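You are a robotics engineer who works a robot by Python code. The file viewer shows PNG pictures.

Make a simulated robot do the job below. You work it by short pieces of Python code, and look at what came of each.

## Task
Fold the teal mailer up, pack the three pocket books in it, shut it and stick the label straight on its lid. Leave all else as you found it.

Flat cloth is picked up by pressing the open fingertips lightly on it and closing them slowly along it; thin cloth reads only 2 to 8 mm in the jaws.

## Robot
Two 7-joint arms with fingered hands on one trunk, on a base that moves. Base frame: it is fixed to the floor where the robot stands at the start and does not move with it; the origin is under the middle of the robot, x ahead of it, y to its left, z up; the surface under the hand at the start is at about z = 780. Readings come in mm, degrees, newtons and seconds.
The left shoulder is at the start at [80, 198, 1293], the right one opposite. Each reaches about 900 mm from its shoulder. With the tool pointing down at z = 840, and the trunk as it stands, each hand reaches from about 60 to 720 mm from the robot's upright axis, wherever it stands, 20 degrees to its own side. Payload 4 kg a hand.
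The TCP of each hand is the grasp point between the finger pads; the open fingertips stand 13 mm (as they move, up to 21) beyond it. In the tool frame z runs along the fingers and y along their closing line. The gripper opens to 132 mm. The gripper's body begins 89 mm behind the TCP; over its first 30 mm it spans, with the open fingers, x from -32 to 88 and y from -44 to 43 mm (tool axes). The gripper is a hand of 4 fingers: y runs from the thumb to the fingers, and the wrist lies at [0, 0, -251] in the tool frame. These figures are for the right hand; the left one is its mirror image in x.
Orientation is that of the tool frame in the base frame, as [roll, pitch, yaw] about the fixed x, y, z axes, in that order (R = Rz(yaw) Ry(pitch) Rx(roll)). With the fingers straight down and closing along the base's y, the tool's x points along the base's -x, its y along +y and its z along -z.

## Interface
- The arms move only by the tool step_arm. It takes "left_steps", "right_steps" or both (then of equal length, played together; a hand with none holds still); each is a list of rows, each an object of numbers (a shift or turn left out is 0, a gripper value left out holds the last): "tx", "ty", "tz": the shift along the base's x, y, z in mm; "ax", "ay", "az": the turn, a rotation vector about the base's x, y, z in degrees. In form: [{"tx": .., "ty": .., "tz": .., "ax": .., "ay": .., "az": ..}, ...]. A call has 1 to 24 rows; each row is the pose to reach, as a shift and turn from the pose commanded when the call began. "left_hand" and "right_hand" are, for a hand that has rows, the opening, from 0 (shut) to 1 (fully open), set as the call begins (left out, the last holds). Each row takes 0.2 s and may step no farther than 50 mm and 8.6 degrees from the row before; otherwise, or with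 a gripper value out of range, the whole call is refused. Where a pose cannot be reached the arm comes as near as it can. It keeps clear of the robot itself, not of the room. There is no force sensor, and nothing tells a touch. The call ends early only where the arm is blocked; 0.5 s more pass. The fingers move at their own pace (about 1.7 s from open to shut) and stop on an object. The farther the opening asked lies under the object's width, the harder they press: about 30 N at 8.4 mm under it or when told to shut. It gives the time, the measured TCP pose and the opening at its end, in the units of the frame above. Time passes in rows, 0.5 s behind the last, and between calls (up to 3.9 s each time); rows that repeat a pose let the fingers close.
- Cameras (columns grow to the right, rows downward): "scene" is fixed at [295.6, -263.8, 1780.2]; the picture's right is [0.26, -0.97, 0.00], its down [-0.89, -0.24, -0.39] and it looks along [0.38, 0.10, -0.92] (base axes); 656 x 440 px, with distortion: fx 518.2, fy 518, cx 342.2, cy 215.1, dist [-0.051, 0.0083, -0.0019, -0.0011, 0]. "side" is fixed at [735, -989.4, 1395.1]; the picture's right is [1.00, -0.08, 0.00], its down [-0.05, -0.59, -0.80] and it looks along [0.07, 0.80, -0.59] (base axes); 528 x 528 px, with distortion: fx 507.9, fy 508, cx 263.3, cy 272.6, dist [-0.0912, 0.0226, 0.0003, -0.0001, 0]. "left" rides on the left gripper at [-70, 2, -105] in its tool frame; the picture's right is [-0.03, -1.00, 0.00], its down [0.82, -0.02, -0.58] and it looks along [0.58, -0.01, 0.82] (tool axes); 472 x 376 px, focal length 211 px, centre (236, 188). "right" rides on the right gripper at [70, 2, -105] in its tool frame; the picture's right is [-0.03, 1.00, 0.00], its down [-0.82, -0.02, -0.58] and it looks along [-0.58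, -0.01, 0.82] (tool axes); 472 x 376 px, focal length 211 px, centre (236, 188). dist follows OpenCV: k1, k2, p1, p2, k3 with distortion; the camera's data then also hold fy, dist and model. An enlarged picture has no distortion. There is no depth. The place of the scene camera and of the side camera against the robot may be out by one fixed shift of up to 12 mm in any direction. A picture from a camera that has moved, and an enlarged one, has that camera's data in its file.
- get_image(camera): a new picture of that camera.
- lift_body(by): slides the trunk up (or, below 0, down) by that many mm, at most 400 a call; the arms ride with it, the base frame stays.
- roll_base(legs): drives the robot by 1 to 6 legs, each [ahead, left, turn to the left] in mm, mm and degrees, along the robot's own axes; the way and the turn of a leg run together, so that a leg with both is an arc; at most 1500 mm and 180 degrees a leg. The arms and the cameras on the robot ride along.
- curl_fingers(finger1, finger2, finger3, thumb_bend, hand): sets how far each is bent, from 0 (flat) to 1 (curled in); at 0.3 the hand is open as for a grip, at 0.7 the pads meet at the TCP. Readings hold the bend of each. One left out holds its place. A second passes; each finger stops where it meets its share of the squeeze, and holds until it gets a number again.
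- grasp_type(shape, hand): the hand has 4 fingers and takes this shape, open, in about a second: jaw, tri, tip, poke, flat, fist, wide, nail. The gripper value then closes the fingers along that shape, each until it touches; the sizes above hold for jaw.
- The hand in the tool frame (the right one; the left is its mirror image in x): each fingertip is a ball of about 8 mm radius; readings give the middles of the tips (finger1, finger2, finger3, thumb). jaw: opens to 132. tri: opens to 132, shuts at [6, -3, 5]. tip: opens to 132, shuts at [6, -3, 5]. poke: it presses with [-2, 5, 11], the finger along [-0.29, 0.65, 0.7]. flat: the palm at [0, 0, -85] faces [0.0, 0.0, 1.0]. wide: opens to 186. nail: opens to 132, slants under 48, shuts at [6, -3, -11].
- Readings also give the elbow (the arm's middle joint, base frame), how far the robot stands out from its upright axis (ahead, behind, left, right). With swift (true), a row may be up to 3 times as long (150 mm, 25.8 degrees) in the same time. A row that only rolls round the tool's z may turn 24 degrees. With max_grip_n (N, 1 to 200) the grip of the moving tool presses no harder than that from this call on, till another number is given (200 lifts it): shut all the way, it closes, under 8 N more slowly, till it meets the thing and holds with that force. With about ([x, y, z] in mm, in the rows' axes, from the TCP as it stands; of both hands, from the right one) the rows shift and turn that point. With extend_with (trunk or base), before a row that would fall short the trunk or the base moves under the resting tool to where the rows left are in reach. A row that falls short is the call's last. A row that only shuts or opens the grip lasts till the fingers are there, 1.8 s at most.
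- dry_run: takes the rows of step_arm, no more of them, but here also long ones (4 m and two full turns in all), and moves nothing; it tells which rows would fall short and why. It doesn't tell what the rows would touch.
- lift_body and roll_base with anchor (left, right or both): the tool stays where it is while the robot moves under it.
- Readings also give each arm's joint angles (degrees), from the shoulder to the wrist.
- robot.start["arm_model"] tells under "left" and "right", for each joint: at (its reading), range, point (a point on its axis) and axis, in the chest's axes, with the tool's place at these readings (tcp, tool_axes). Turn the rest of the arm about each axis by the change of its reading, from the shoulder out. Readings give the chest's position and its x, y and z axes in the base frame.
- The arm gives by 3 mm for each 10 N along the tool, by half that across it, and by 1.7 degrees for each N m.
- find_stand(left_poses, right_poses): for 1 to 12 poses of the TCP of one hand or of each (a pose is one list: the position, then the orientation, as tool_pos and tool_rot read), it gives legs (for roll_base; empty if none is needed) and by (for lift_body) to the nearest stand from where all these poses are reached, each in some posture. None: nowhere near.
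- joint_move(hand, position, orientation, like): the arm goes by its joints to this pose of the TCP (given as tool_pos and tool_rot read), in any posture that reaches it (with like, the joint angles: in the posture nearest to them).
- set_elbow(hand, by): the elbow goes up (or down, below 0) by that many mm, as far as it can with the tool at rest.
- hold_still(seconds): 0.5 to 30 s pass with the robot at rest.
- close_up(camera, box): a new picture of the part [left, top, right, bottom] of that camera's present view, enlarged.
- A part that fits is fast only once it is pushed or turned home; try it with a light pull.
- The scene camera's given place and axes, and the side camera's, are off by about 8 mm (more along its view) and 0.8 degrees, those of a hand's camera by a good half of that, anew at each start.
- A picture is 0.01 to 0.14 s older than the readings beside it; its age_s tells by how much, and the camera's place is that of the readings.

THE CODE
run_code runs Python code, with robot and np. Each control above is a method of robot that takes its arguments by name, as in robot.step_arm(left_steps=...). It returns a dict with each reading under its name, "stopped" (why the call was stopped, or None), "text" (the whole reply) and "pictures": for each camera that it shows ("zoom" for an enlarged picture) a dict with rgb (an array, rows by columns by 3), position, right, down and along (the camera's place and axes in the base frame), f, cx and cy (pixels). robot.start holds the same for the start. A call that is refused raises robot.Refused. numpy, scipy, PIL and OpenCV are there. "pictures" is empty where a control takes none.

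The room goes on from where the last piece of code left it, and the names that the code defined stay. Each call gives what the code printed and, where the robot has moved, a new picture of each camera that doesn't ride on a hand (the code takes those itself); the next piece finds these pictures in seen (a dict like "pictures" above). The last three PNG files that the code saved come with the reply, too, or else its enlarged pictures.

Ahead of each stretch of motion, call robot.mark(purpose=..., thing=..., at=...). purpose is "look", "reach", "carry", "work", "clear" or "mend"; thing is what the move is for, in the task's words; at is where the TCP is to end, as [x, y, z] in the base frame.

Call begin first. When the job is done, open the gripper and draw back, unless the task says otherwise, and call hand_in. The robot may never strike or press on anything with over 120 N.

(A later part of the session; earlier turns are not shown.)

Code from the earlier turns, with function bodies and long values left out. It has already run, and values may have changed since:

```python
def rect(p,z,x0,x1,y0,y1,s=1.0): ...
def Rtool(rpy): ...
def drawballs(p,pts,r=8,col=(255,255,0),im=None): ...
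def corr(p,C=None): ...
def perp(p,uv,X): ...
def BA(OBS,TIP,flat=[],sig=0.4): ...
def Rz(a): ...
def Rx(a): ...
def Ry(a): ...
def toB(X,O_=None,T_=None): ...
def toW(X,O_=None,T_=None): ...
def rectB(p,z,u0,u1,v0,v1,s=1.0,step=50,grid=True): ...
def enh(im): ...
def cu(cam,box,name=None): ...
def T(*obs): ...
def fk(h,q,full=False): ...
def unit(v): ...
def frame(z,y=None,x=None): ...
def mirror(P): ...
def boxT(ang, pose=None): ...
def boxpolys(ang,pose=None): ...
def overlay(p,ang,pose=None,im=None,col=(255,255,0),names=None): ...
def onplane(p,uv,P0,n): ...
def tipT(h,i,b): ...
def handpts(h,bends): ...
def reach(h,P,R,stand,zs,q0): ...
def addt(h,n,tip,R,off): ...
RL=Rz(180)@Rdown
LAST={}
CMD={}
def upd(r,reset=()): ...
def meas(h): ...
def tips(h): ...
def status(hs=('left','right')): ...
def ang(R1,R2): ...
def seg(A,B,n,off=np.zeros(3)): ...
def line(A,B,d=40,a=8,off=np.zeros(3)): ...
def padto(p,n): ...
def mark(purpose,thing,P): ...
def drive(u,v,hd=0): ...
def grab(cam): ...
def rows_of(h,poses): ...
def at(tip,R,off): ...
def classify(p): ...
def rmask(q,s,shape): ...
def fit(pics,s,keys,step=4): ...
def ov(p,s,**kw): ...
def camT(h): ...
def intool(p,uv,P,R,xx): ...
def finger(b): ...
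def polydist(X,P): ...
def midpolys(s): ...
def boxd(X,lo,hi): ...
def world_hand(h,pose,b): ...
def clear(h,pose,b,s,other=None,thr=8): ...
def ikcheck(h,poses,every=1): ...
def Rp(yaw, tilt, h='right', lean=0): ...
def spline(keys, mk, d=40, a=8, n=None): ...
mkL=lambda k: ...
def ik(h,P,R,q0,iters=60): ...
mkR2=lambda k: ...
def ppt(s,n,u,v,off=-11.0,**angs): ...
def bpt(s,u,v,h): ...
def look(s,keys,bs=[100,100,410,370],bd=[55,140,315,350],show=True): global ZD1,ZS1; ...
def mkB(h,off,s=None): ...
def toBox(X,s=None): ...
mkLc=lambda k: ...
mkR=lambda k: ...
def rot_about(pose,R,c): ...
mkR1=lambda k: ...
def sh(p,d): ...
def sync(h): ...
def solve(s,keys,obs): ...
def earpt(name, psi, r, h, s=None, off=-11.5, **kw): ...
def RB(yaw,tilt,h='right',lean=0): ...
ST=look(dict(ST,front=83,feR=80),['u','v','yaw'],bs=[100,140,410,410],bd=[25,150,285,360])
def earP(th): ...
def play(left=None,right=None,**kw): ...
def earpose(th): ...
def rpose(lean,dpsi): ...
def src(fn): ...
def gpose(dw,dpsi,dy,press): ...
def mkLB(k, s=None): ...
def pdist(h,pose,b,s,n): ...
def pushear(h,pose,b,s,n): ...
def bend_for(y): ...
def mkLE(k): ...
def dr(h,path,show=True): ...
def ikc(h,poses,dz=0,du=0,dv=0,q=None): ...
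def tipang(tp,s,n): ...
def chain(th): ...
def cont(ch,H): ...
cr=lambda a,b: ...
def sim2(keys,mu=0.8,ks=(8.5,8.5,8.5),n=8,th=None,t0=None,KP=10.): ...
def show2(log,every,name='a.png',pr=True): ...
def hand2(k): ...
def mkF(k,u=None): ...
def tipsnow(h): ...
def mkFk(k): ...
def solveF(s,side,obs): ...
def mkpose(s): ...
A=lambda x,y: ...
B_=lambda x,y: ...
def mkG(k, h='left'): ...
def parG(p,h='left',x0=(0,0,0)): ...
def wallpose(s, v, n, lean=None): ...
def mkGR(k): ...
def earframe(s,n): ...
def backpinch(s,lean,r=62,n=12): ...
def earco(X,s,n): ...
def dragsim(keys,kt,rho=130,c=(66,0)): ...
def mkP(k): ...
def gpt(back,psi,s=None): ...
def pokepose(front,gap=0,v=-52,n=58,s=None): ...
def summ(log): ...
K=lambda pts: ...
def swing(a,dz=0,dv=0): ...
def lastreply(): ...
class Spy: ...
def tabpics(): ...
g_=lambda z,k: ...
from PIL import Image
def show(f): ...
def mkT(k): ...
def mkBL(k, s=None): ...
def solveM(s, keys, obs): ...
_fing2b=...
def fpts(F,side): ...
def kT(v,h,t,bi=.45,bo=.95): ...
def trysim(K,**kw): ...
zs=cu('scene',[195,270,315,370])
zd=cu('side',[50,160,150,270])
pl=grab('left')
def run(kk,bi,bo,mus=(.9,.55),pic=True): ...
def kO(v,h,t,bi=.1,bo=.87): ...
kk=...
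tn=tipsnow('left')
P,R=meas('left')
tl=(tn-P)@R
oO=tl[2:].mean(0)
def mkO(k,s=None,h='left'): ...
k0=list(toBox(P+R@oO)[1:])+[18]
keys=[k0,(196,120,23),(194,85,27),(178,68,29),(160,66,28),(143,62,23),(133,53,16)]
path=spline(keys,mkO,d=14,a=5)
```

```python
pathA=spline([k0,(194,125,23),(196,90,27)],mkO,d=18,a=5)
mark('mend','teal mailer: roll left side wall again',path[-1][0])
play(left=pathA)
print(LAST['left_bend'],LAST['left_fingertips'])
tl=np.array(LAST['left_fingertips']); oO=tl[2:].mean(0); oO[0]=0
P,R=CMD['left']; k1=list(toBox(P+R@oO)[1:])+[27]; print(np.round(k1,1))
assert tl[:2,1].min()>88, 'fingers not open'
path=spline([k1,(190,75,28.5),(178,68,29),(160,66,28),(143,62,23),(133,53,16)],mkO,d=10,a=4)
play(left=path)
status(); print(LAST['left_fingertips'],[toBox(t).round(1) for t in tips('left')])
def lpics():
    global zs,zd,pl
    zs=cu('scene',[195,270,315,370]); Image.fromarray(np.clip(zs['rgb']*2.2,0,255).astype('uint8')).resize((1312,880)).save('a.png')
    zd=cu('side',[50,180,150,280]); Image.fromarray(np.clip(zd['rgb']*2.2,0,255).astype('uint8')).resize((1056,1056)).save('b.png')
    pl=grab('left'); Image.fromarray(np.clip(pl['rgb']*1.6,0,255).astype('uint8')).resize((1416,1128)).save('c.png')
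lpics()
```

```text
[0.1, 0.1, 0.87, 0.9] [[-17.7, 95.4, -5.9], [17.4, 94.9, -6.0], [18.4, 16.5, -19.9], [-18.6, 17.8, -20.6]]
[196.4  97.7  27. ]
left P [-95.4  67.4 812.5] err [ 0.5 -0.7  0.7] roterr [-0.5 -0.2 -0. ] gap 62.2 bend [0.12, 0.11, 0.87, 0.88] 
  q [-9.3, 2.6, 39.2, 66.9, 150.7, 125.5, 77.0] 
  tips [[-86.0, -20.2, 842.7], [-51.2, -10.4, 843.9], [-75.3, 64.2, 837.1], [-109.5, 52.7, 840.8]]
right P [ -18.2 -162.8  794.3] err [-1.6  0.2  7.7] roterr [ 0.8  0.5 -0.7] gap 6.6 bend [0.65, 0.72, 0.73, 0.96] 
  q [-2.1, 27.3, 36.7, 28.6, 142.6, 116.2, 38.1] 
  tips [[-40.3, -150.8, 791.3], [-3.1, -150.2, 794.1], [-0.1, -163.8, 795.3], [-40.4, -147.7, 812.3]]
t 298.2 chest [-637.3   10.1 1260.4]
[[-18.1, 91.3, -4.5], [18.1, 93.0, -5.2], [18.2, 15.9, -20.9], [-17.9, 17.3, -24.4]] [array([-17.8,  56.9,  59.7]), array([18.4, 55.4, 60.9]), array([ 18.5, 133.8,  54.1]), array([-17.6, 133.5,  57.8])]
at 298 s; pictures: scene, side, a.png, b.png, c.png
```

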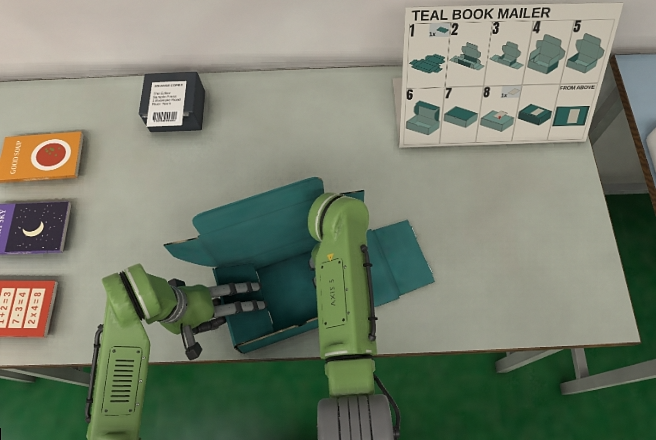

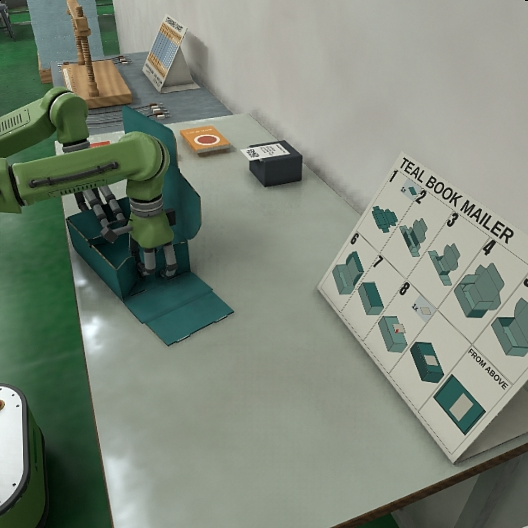

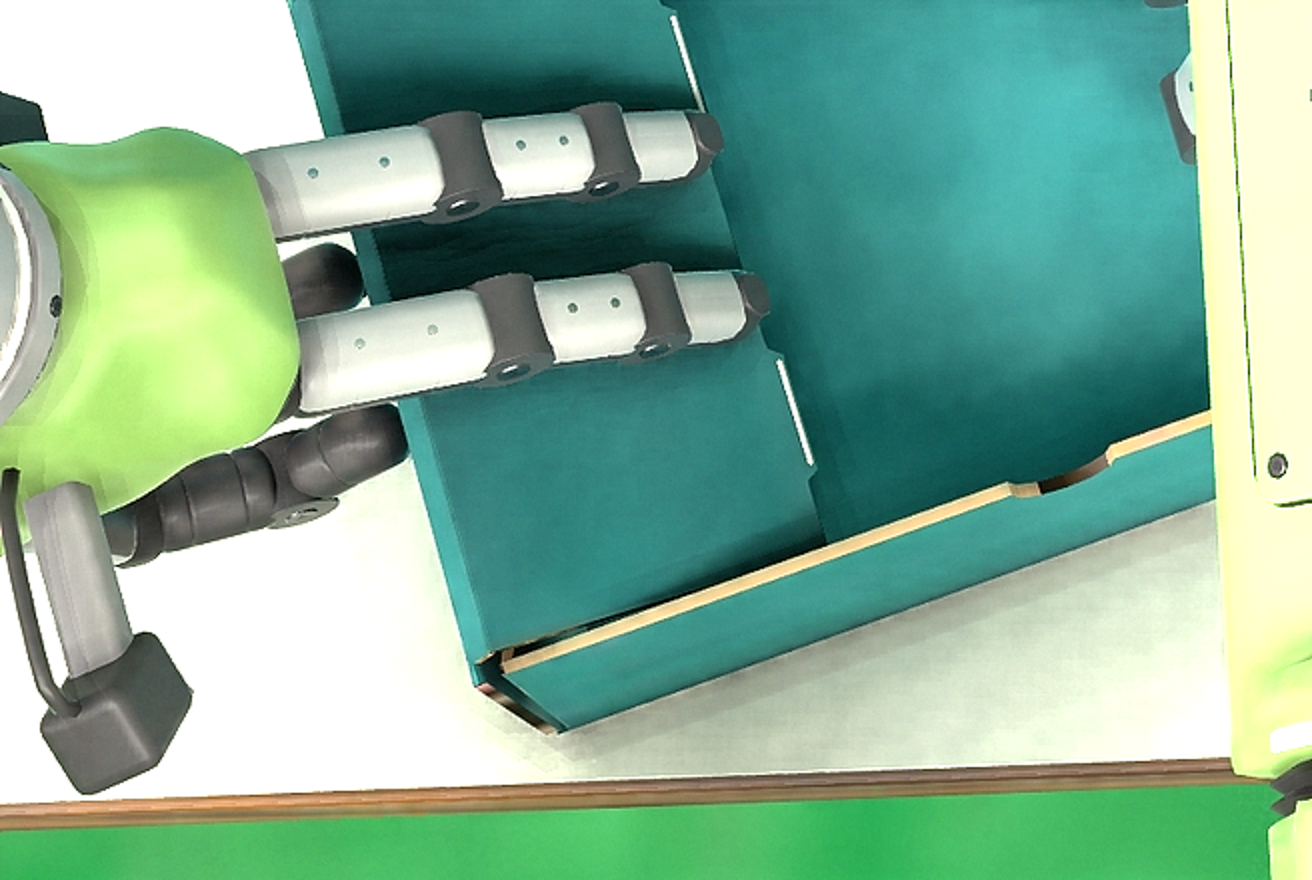

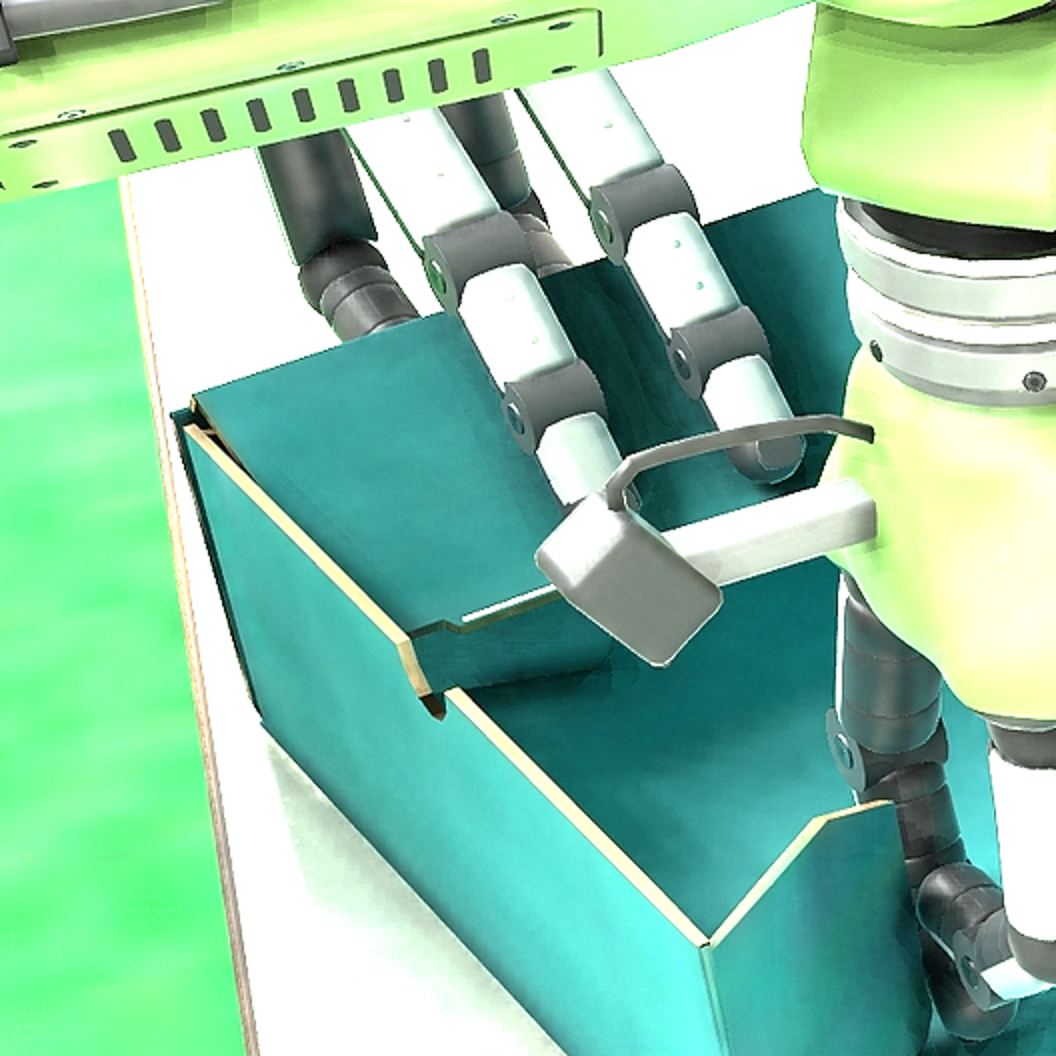

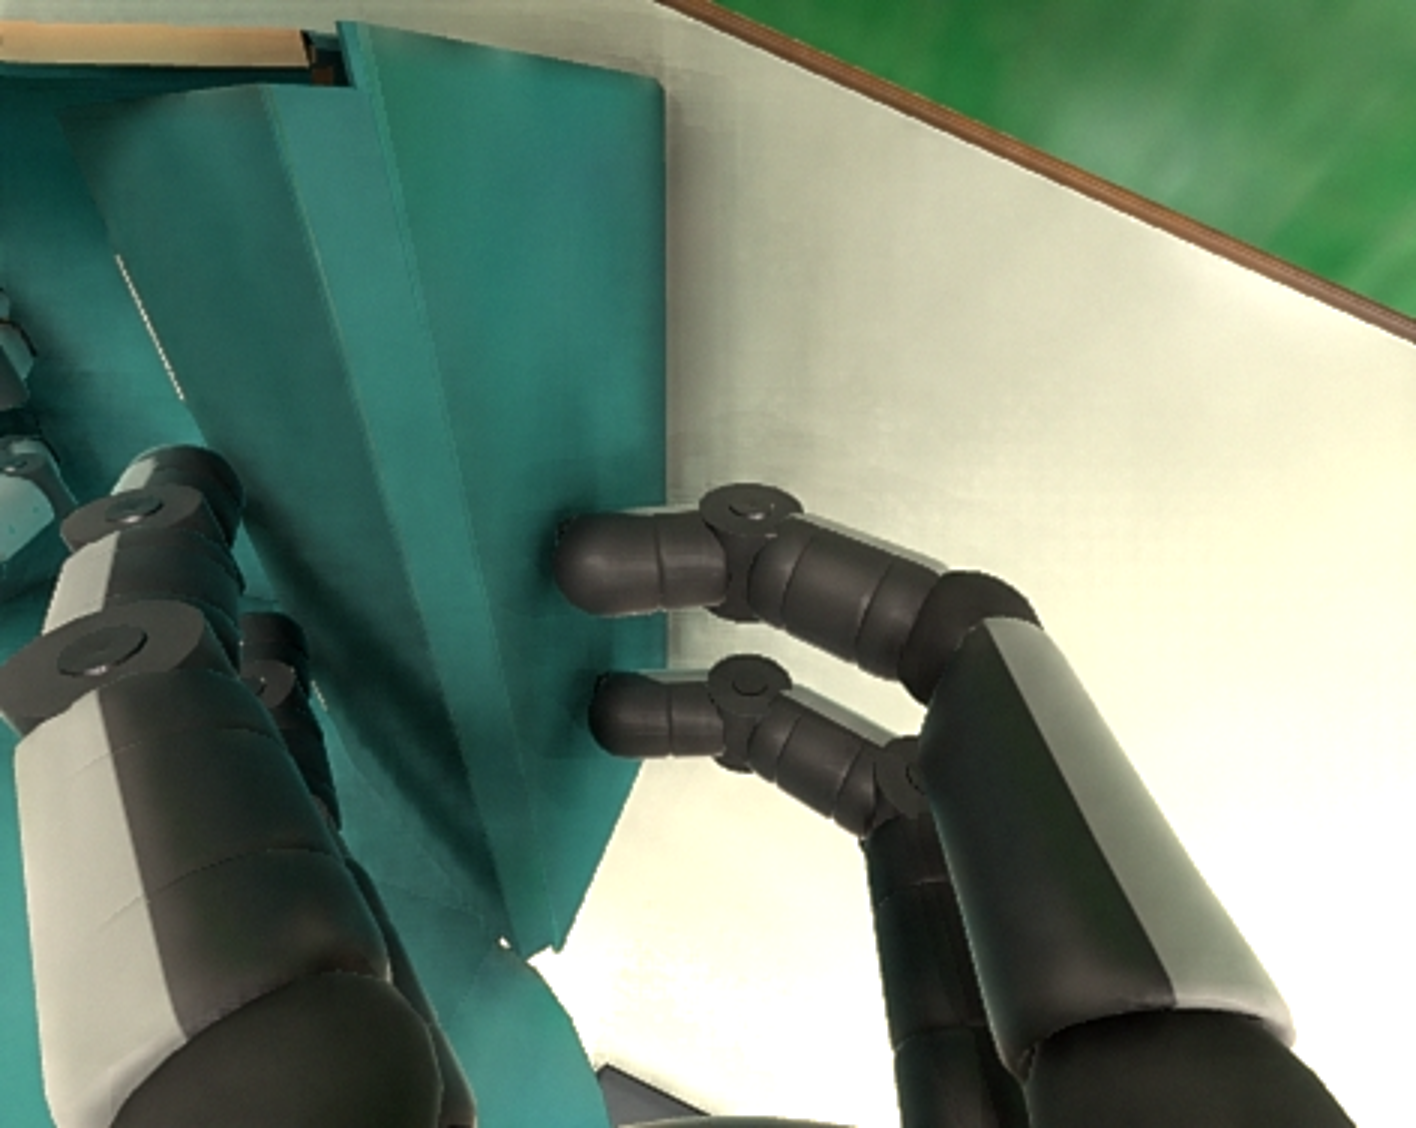

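```python
mark('work','teal mailer: fold left inner wall down',CMD['left'][0])
r=robot.curl_fingers(finger1=.7,finger2=.7,finger3=.95,thumb_bend=.95,hand='left'); upd(r); print(LAST['left_bend'])
r=robot.hold_still(seconds=2.5); upd(r)
status(('left',)); print(LAST['left_fingertips'],[toBox(t).round(1) for t in tips('left')])
lpics()
```

```text
[0.44, 0.25, 0.95, 0.94]
left P [-94.6  64.7 812.6] err [ 1.4 -3.3  0.8] roterr [0.2 0.3 0.6] gap 24.8 bend [0.54, 0.25, 0.95, 0.87] 
  q [-9.9, 2.6, 39.2, 66.8, 149.7, 125.7, 77.7] 
  tips [[-101.0, 26.3, 810.8], [-53.1, -1.8, 831.2], [-74.5, 60.6, 852.8], [-108.9, 48.3, 842.2]]
t 302.2 chest [-636.4    8.9 1259.8]
[[-18.3, 32.6, 11.1], [18.1, 78.5, 2.7], [17.6, 20.8, -36.0], [-18.9, 18.6, -25.5]] [array([-17.7, 105.7,  27.8]), array([19.2, 64.2, 48.2]), array([ 18.1, 130.2,  69.8]), array([-18.4, 129.1,  59.2])]
at 302 s; pictures: scene, side, a.png, b.png, c.png
```

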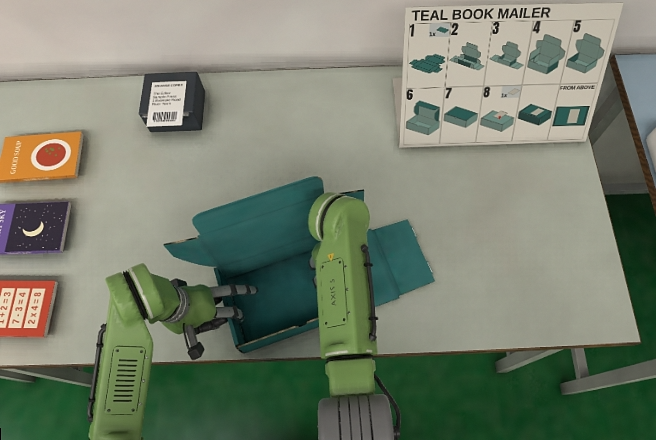

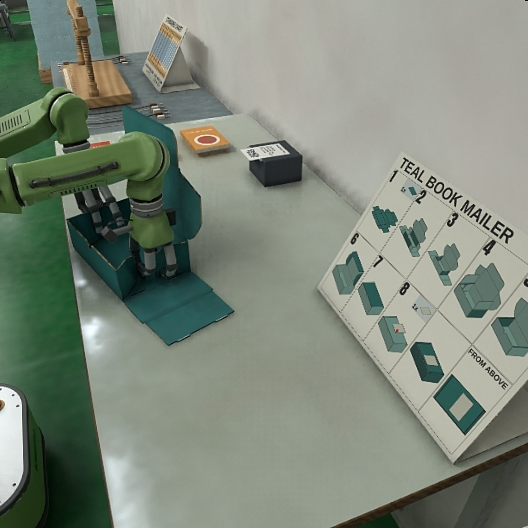

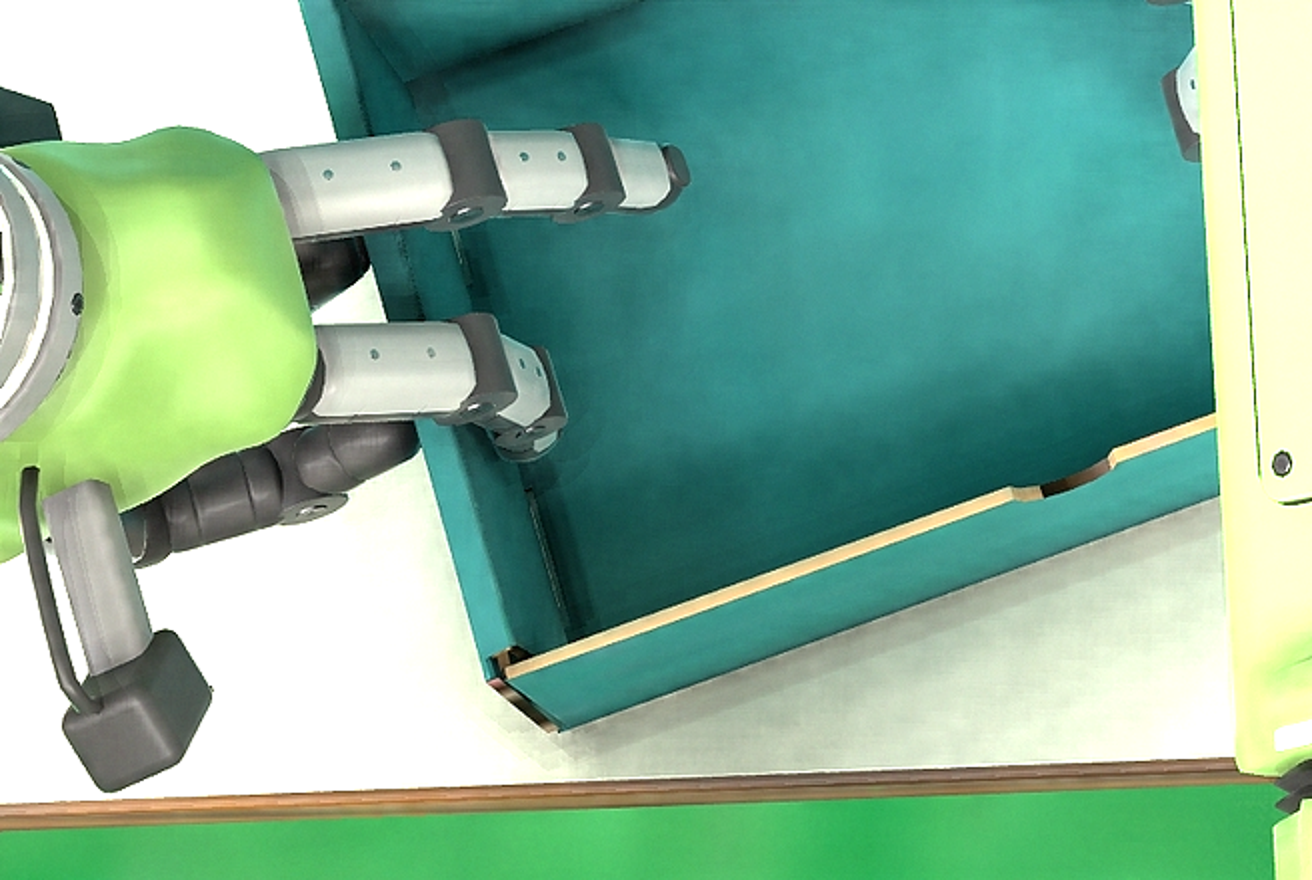

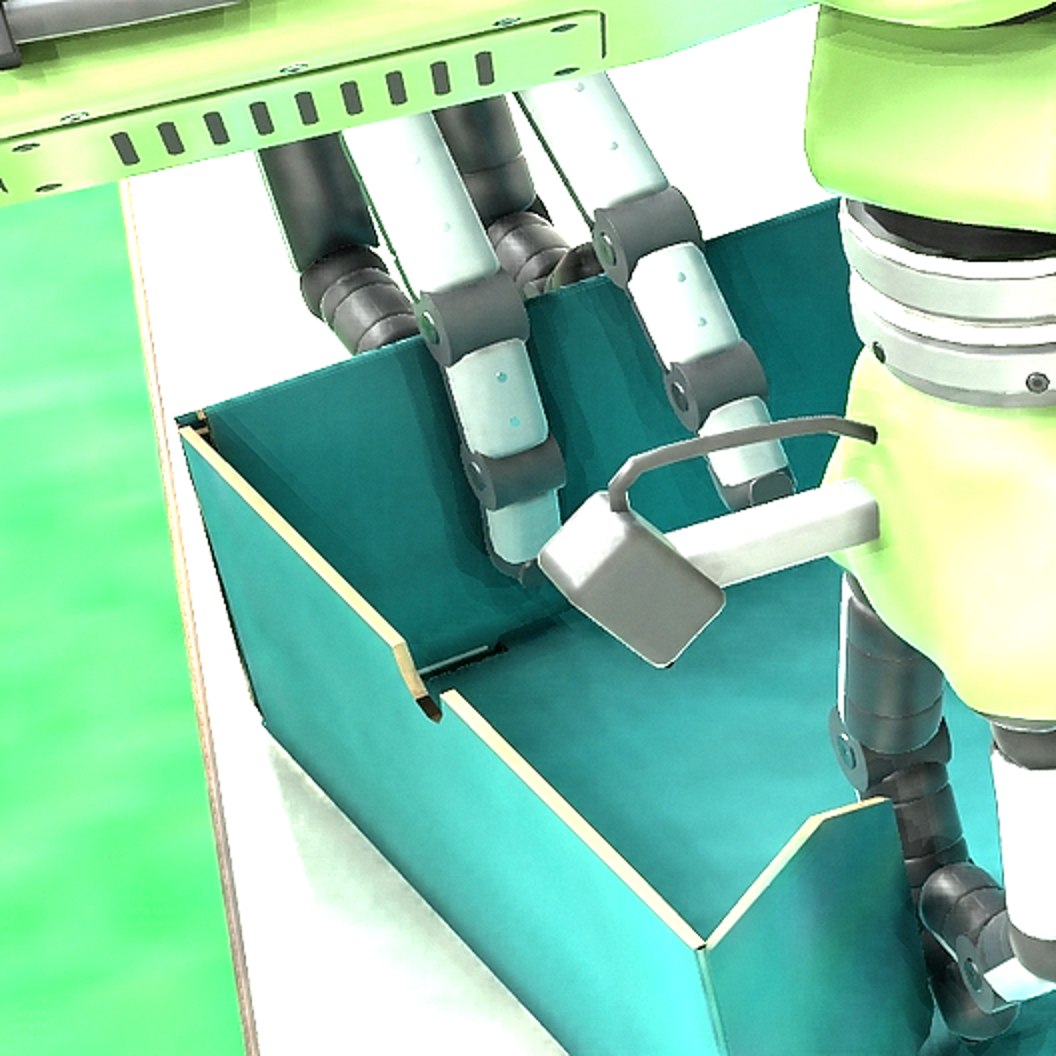

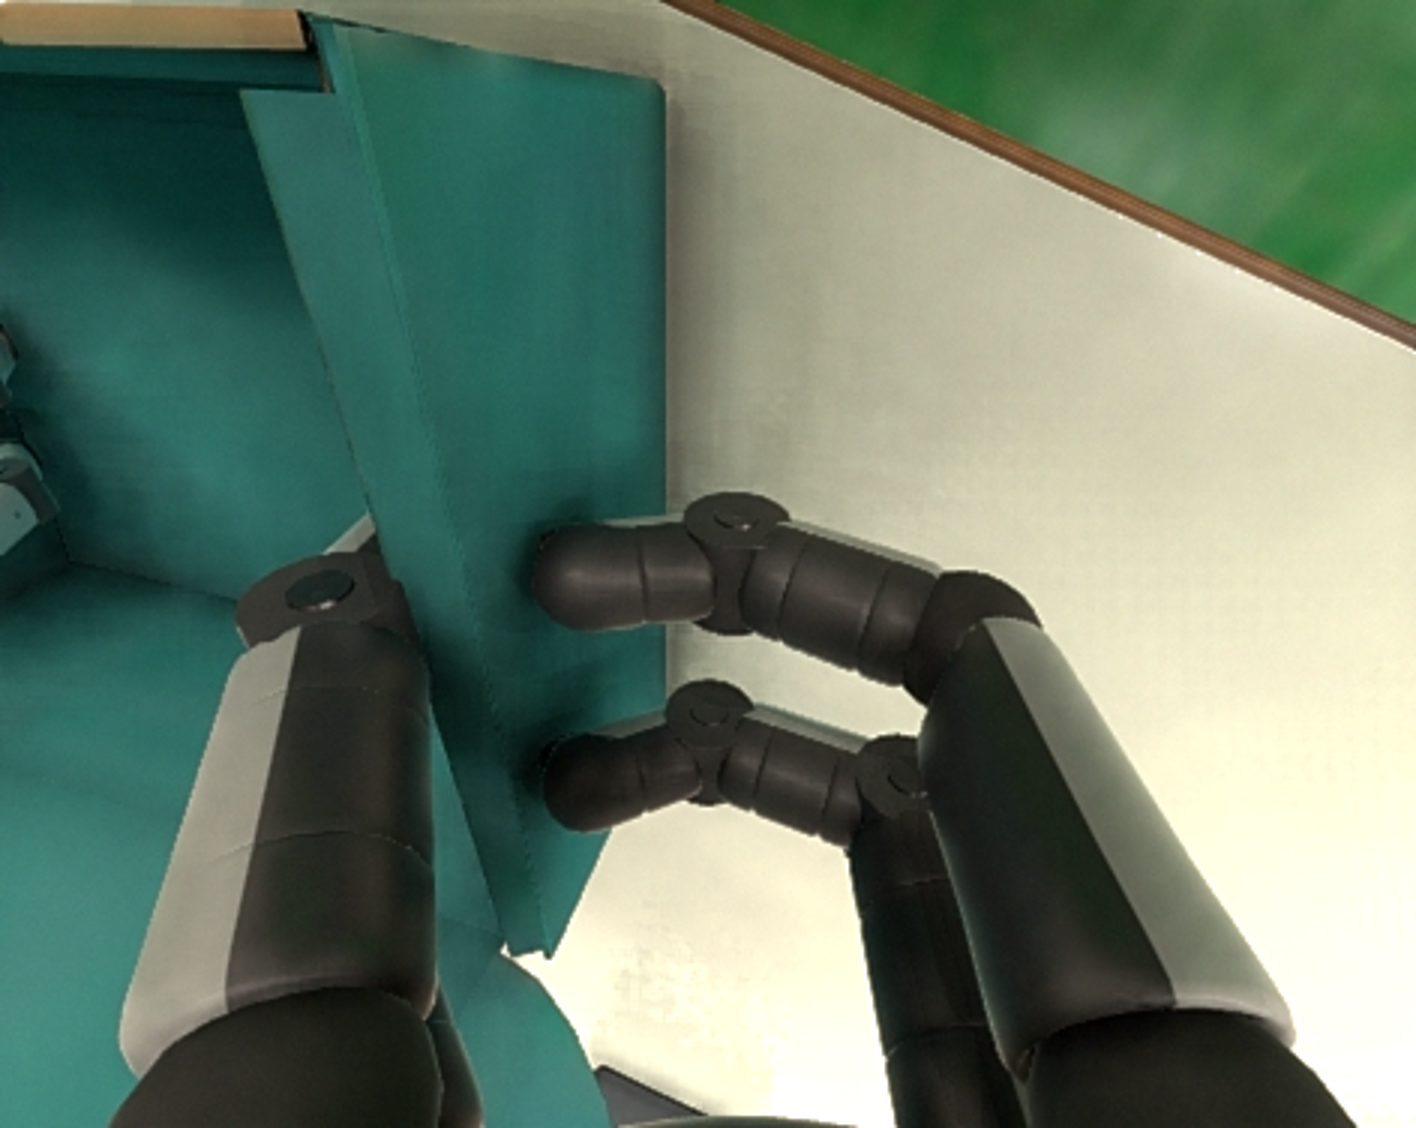

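```python
ST.update(outL=90,strL=78,inL=102,front=87.5,feL=90,beL=90)
def tabz(name='b.png'):
    z=cu('side',[80,232,112,256]); im=Image.fromarray(np.clip(z['rgb']*3.5,0,255).astype('uint8')).resize((1056,1056)); return im
t0im=tabz()
r=robot.curl_fingers(finger2=.7,hand='left'); upd(r); print(LAST['left_bend'])
Pc=CMD['left']
mark('work','teal mailer: press left wall top down',Pc[0]+[0,0,-16])
play(left=[sh(Pc,[0,0,-d]) for d in (4,8,12,16)])
status(('left',)); print(LAST['left_fingertips'],[toBox(t).round(1) for t in tips('left')])
t1im=tabz()
lpics()
W=Image.new('RGB',(2112,1056)); W.paste(t0im,(0,0)); W.paste(t1im,(1056,0)); W.resize((1600,800)).save('a.png')
```

```text
[0.53, 0.52, 0.95, 0.92]
left P [-94.   65.5 807.2] err [ 1.9 -2.6 11.4] roterr [-1.1 -1.  -0.9] gap 31.5 bend [0.54, 0.54, 0.95, 0.96] 
  q [-9.2, 2.8, 37.7, 67.1, 152.8, 122.9, 77.3] 
  tips [[-101.1, 27.3, 807.2], [-66.7, 37.9, 807.5], [-74.4, 61.7, 846.8], [-108.4, 51.0, 847.9]]
t 304.9 chest [-639.2   10.  1259.3]
[[-18.0, 32.9, 10.1], [18.0, 32.9, 10.1], [18.1, 20.7, -34.8], [-17.6, 21.4, -36.2]] [array([-17.5, 106.7,  24.2]), array([ 18.5, 106.2,  24.5]), array([ 18.6, 131.2,  63.8]), array([-17.1, 131.5,  64.9])]
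at 305 s; pictures: scene, side, b.png, c.png, a.png
```

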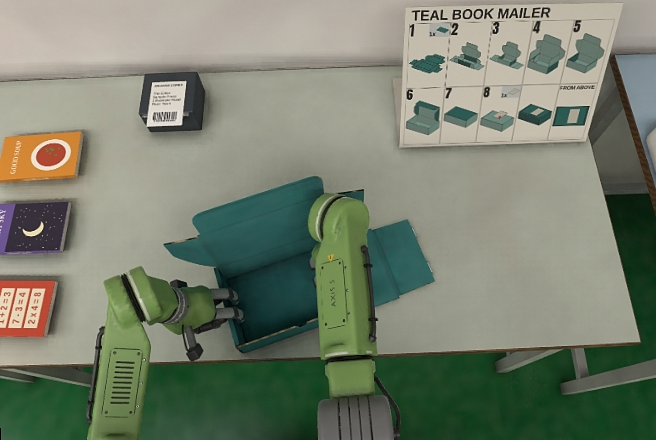

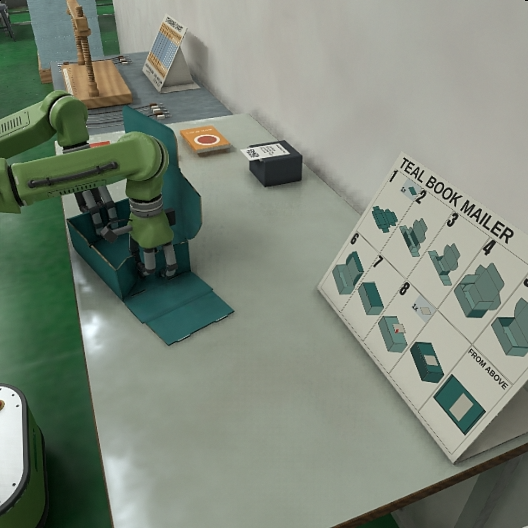

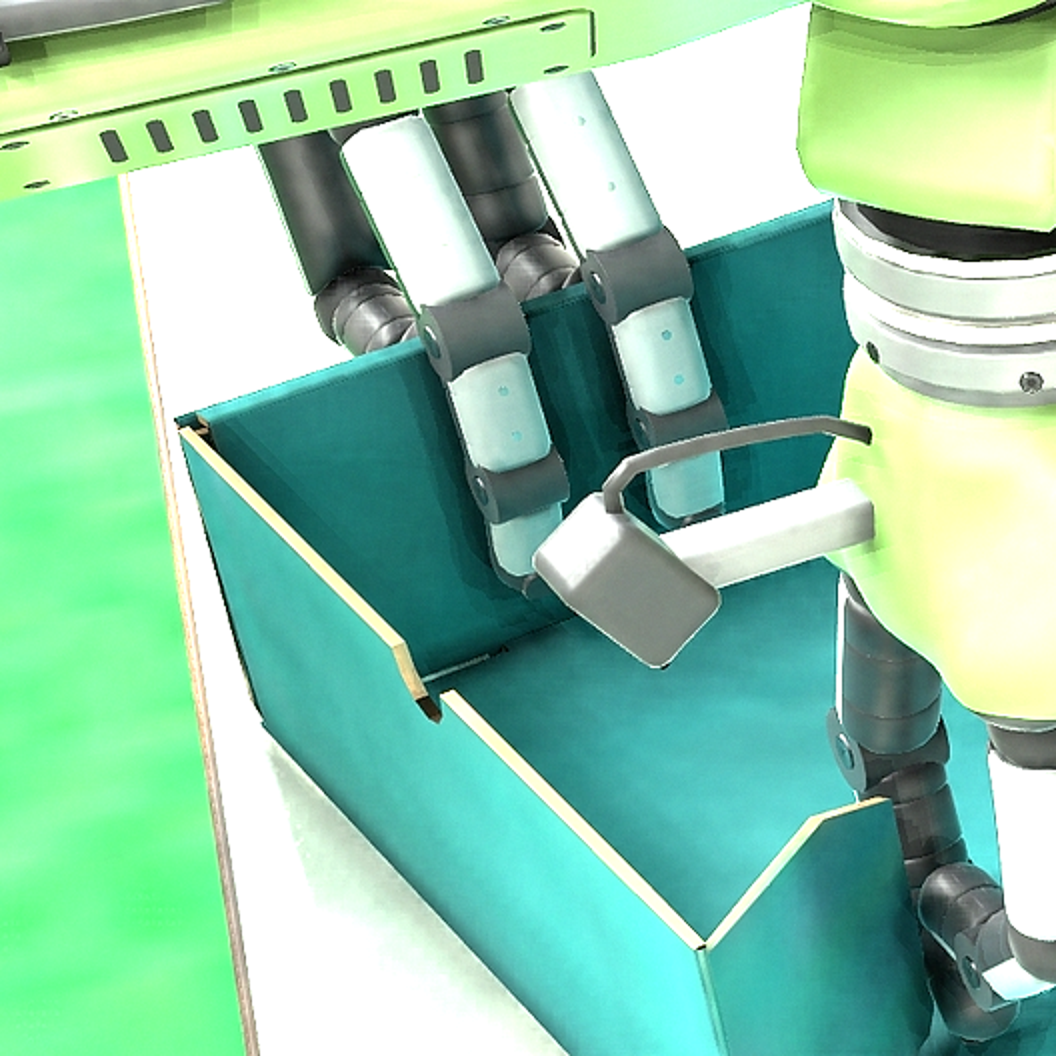

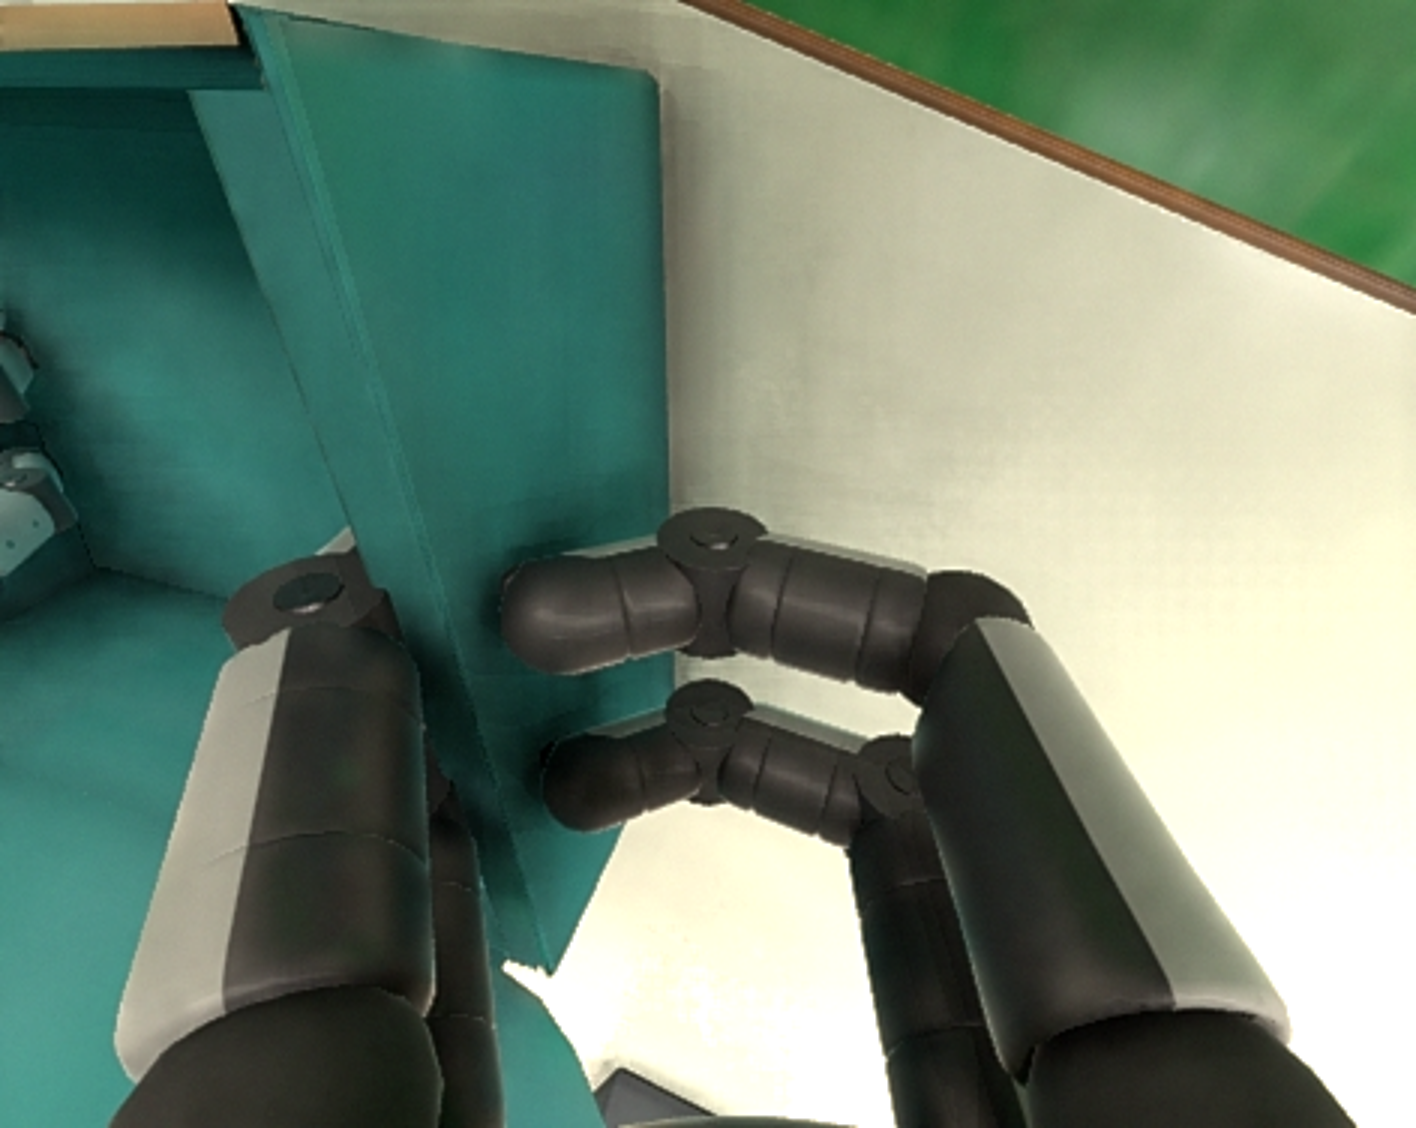

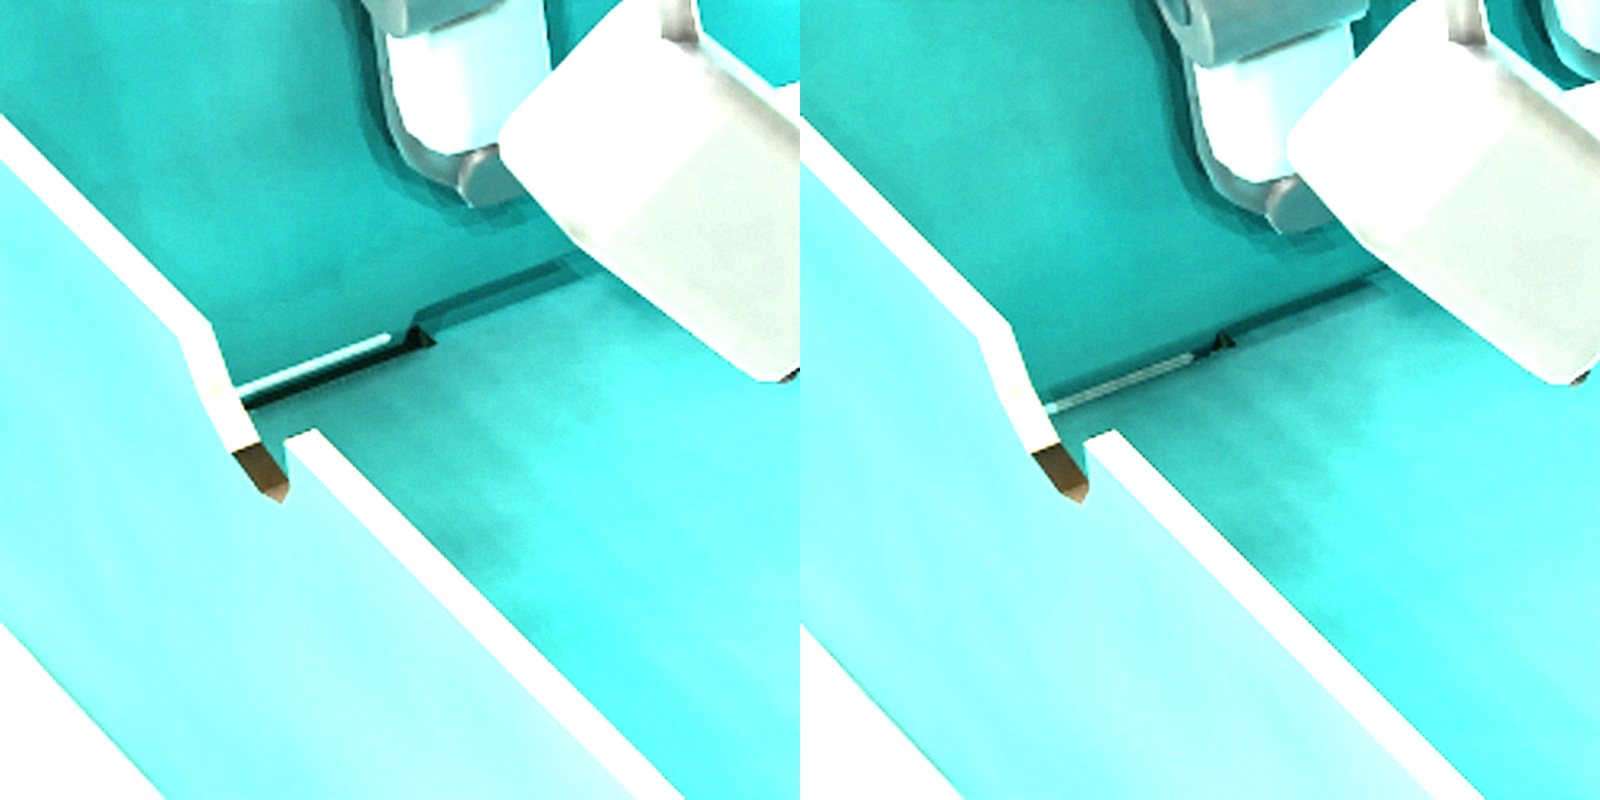

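```python
play(left=[sh(Pc,[0,0,-d]) for d in (19,21)])
t2im=tabz()
r=robot.hold_still(seconds=6); upd(r)
status(('left',)); print(LAST['left_fingertips'],[toBox(t).round(1) for t in tips('left')])
t3im=tabz()
W=Image.new('RGB',(3168,1056)); W.paste(t1im,(0,0)); W.paste(t2im,(1056,0)); W.paste(t3im,(2112,0)); W.resize((2100,700)).save('a.png')
z=cu('scene',[205,265,275,355]); Image.fromarray(np.clip(z['rgb']*3.0,0,255).astype('uint8')).resize((1312,880)).save('b.png')
```

```text
left P [-92.9  64.4 803.4] err [ 3.1 -3.6 12.6] roterr [-1.3 -1.3 -1. ] gap 33.2 bend [0.54, 0.54, 0.95, 0.97] 
  q [-9.1, 2.8, 37.3, 67.3, 153.5, 122.0, 77.4] 
  tips [[-99.6, 25.9, 803.8], [-66.6, 36.6, 805.4], [-74.1, 61.3, 843.3], [-107.8, 49.0, 846.3]]
t 312.1 chest [-639.4    9.8 1259.2]
[[-17.6, 33.5, 9.9], [17.1, 33.2, 8.7], [17.7, 20.1, -35.2], [-18.1, 23.0, -38.0]] [array([-16.4, 104.9,  20.8]), array([ 18.2, 104.9,  22.4]), array([ 18.7, 130.7,  60.3]), array([-17.2, 129.4,  63.3])]
at 312 s; pictures: scene, side, b.png
```

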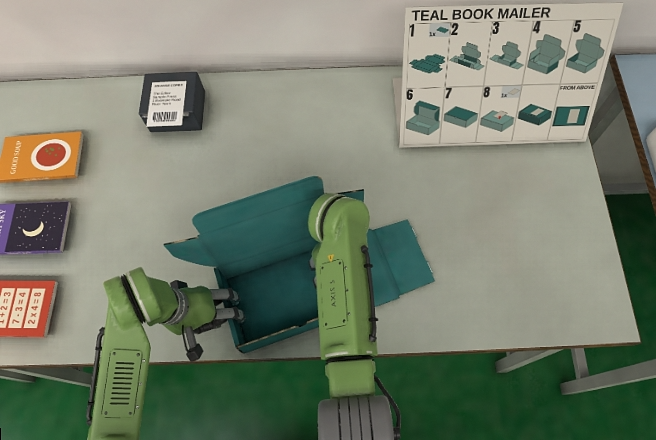

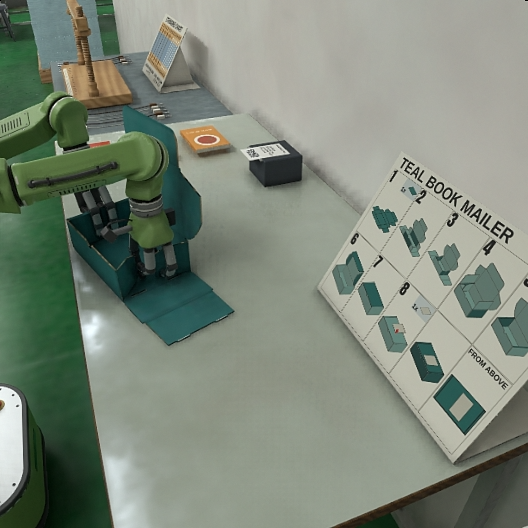

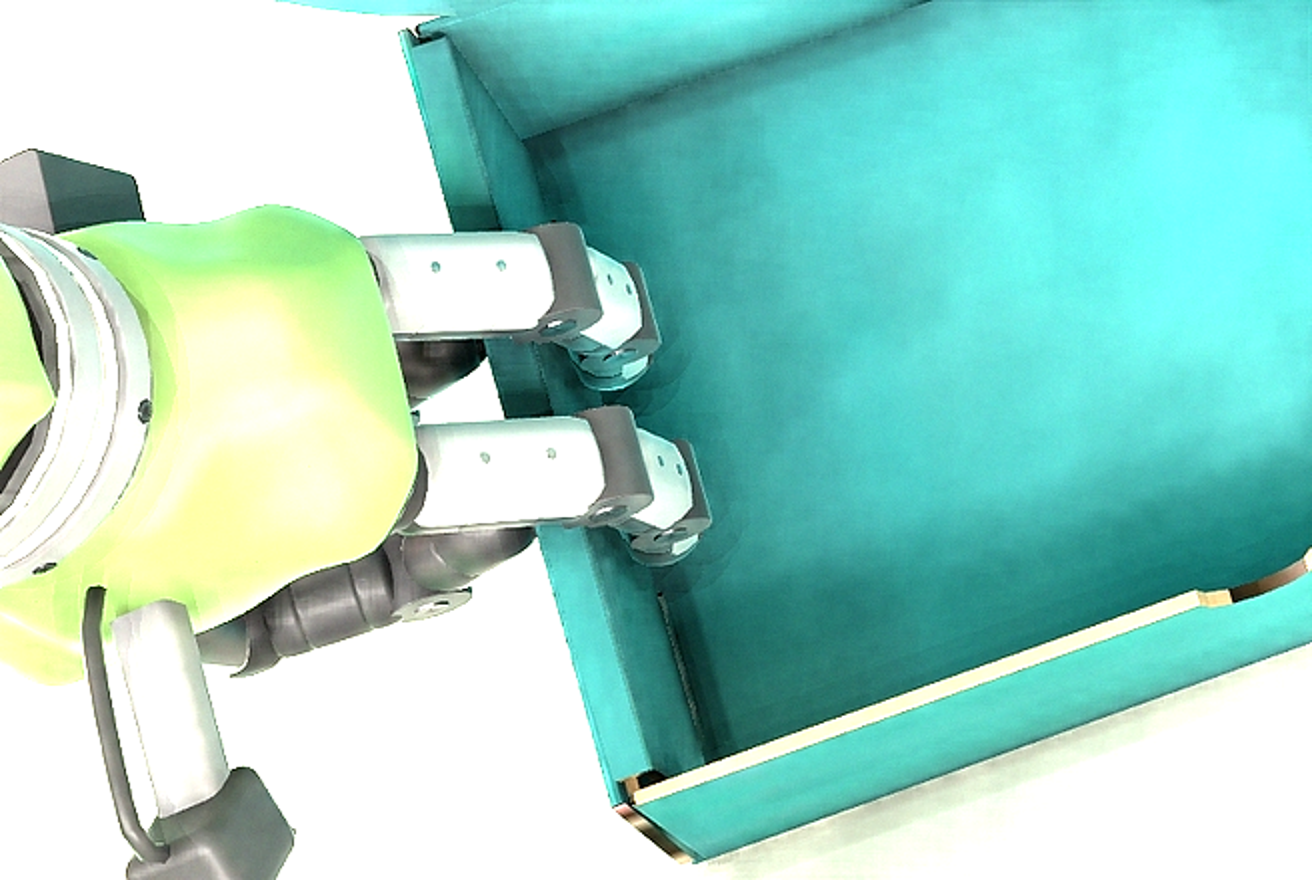

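View a.png

```text
The path a.png is not an absolute path, it should start with `/`. Maybe you meant /a.png?
```

```python
W=Image.new('RGB',(1800,1200))
for i,im in enumerate((t0im,t1im,t2im,t3im)):
    W.paste(im.crop((280,350,730,650)).resize((900,600)),((i%2)*900,(i//2)*600))
W.save('cmp.png')
```

```text
at 312 s; pictures: cmp.png
```

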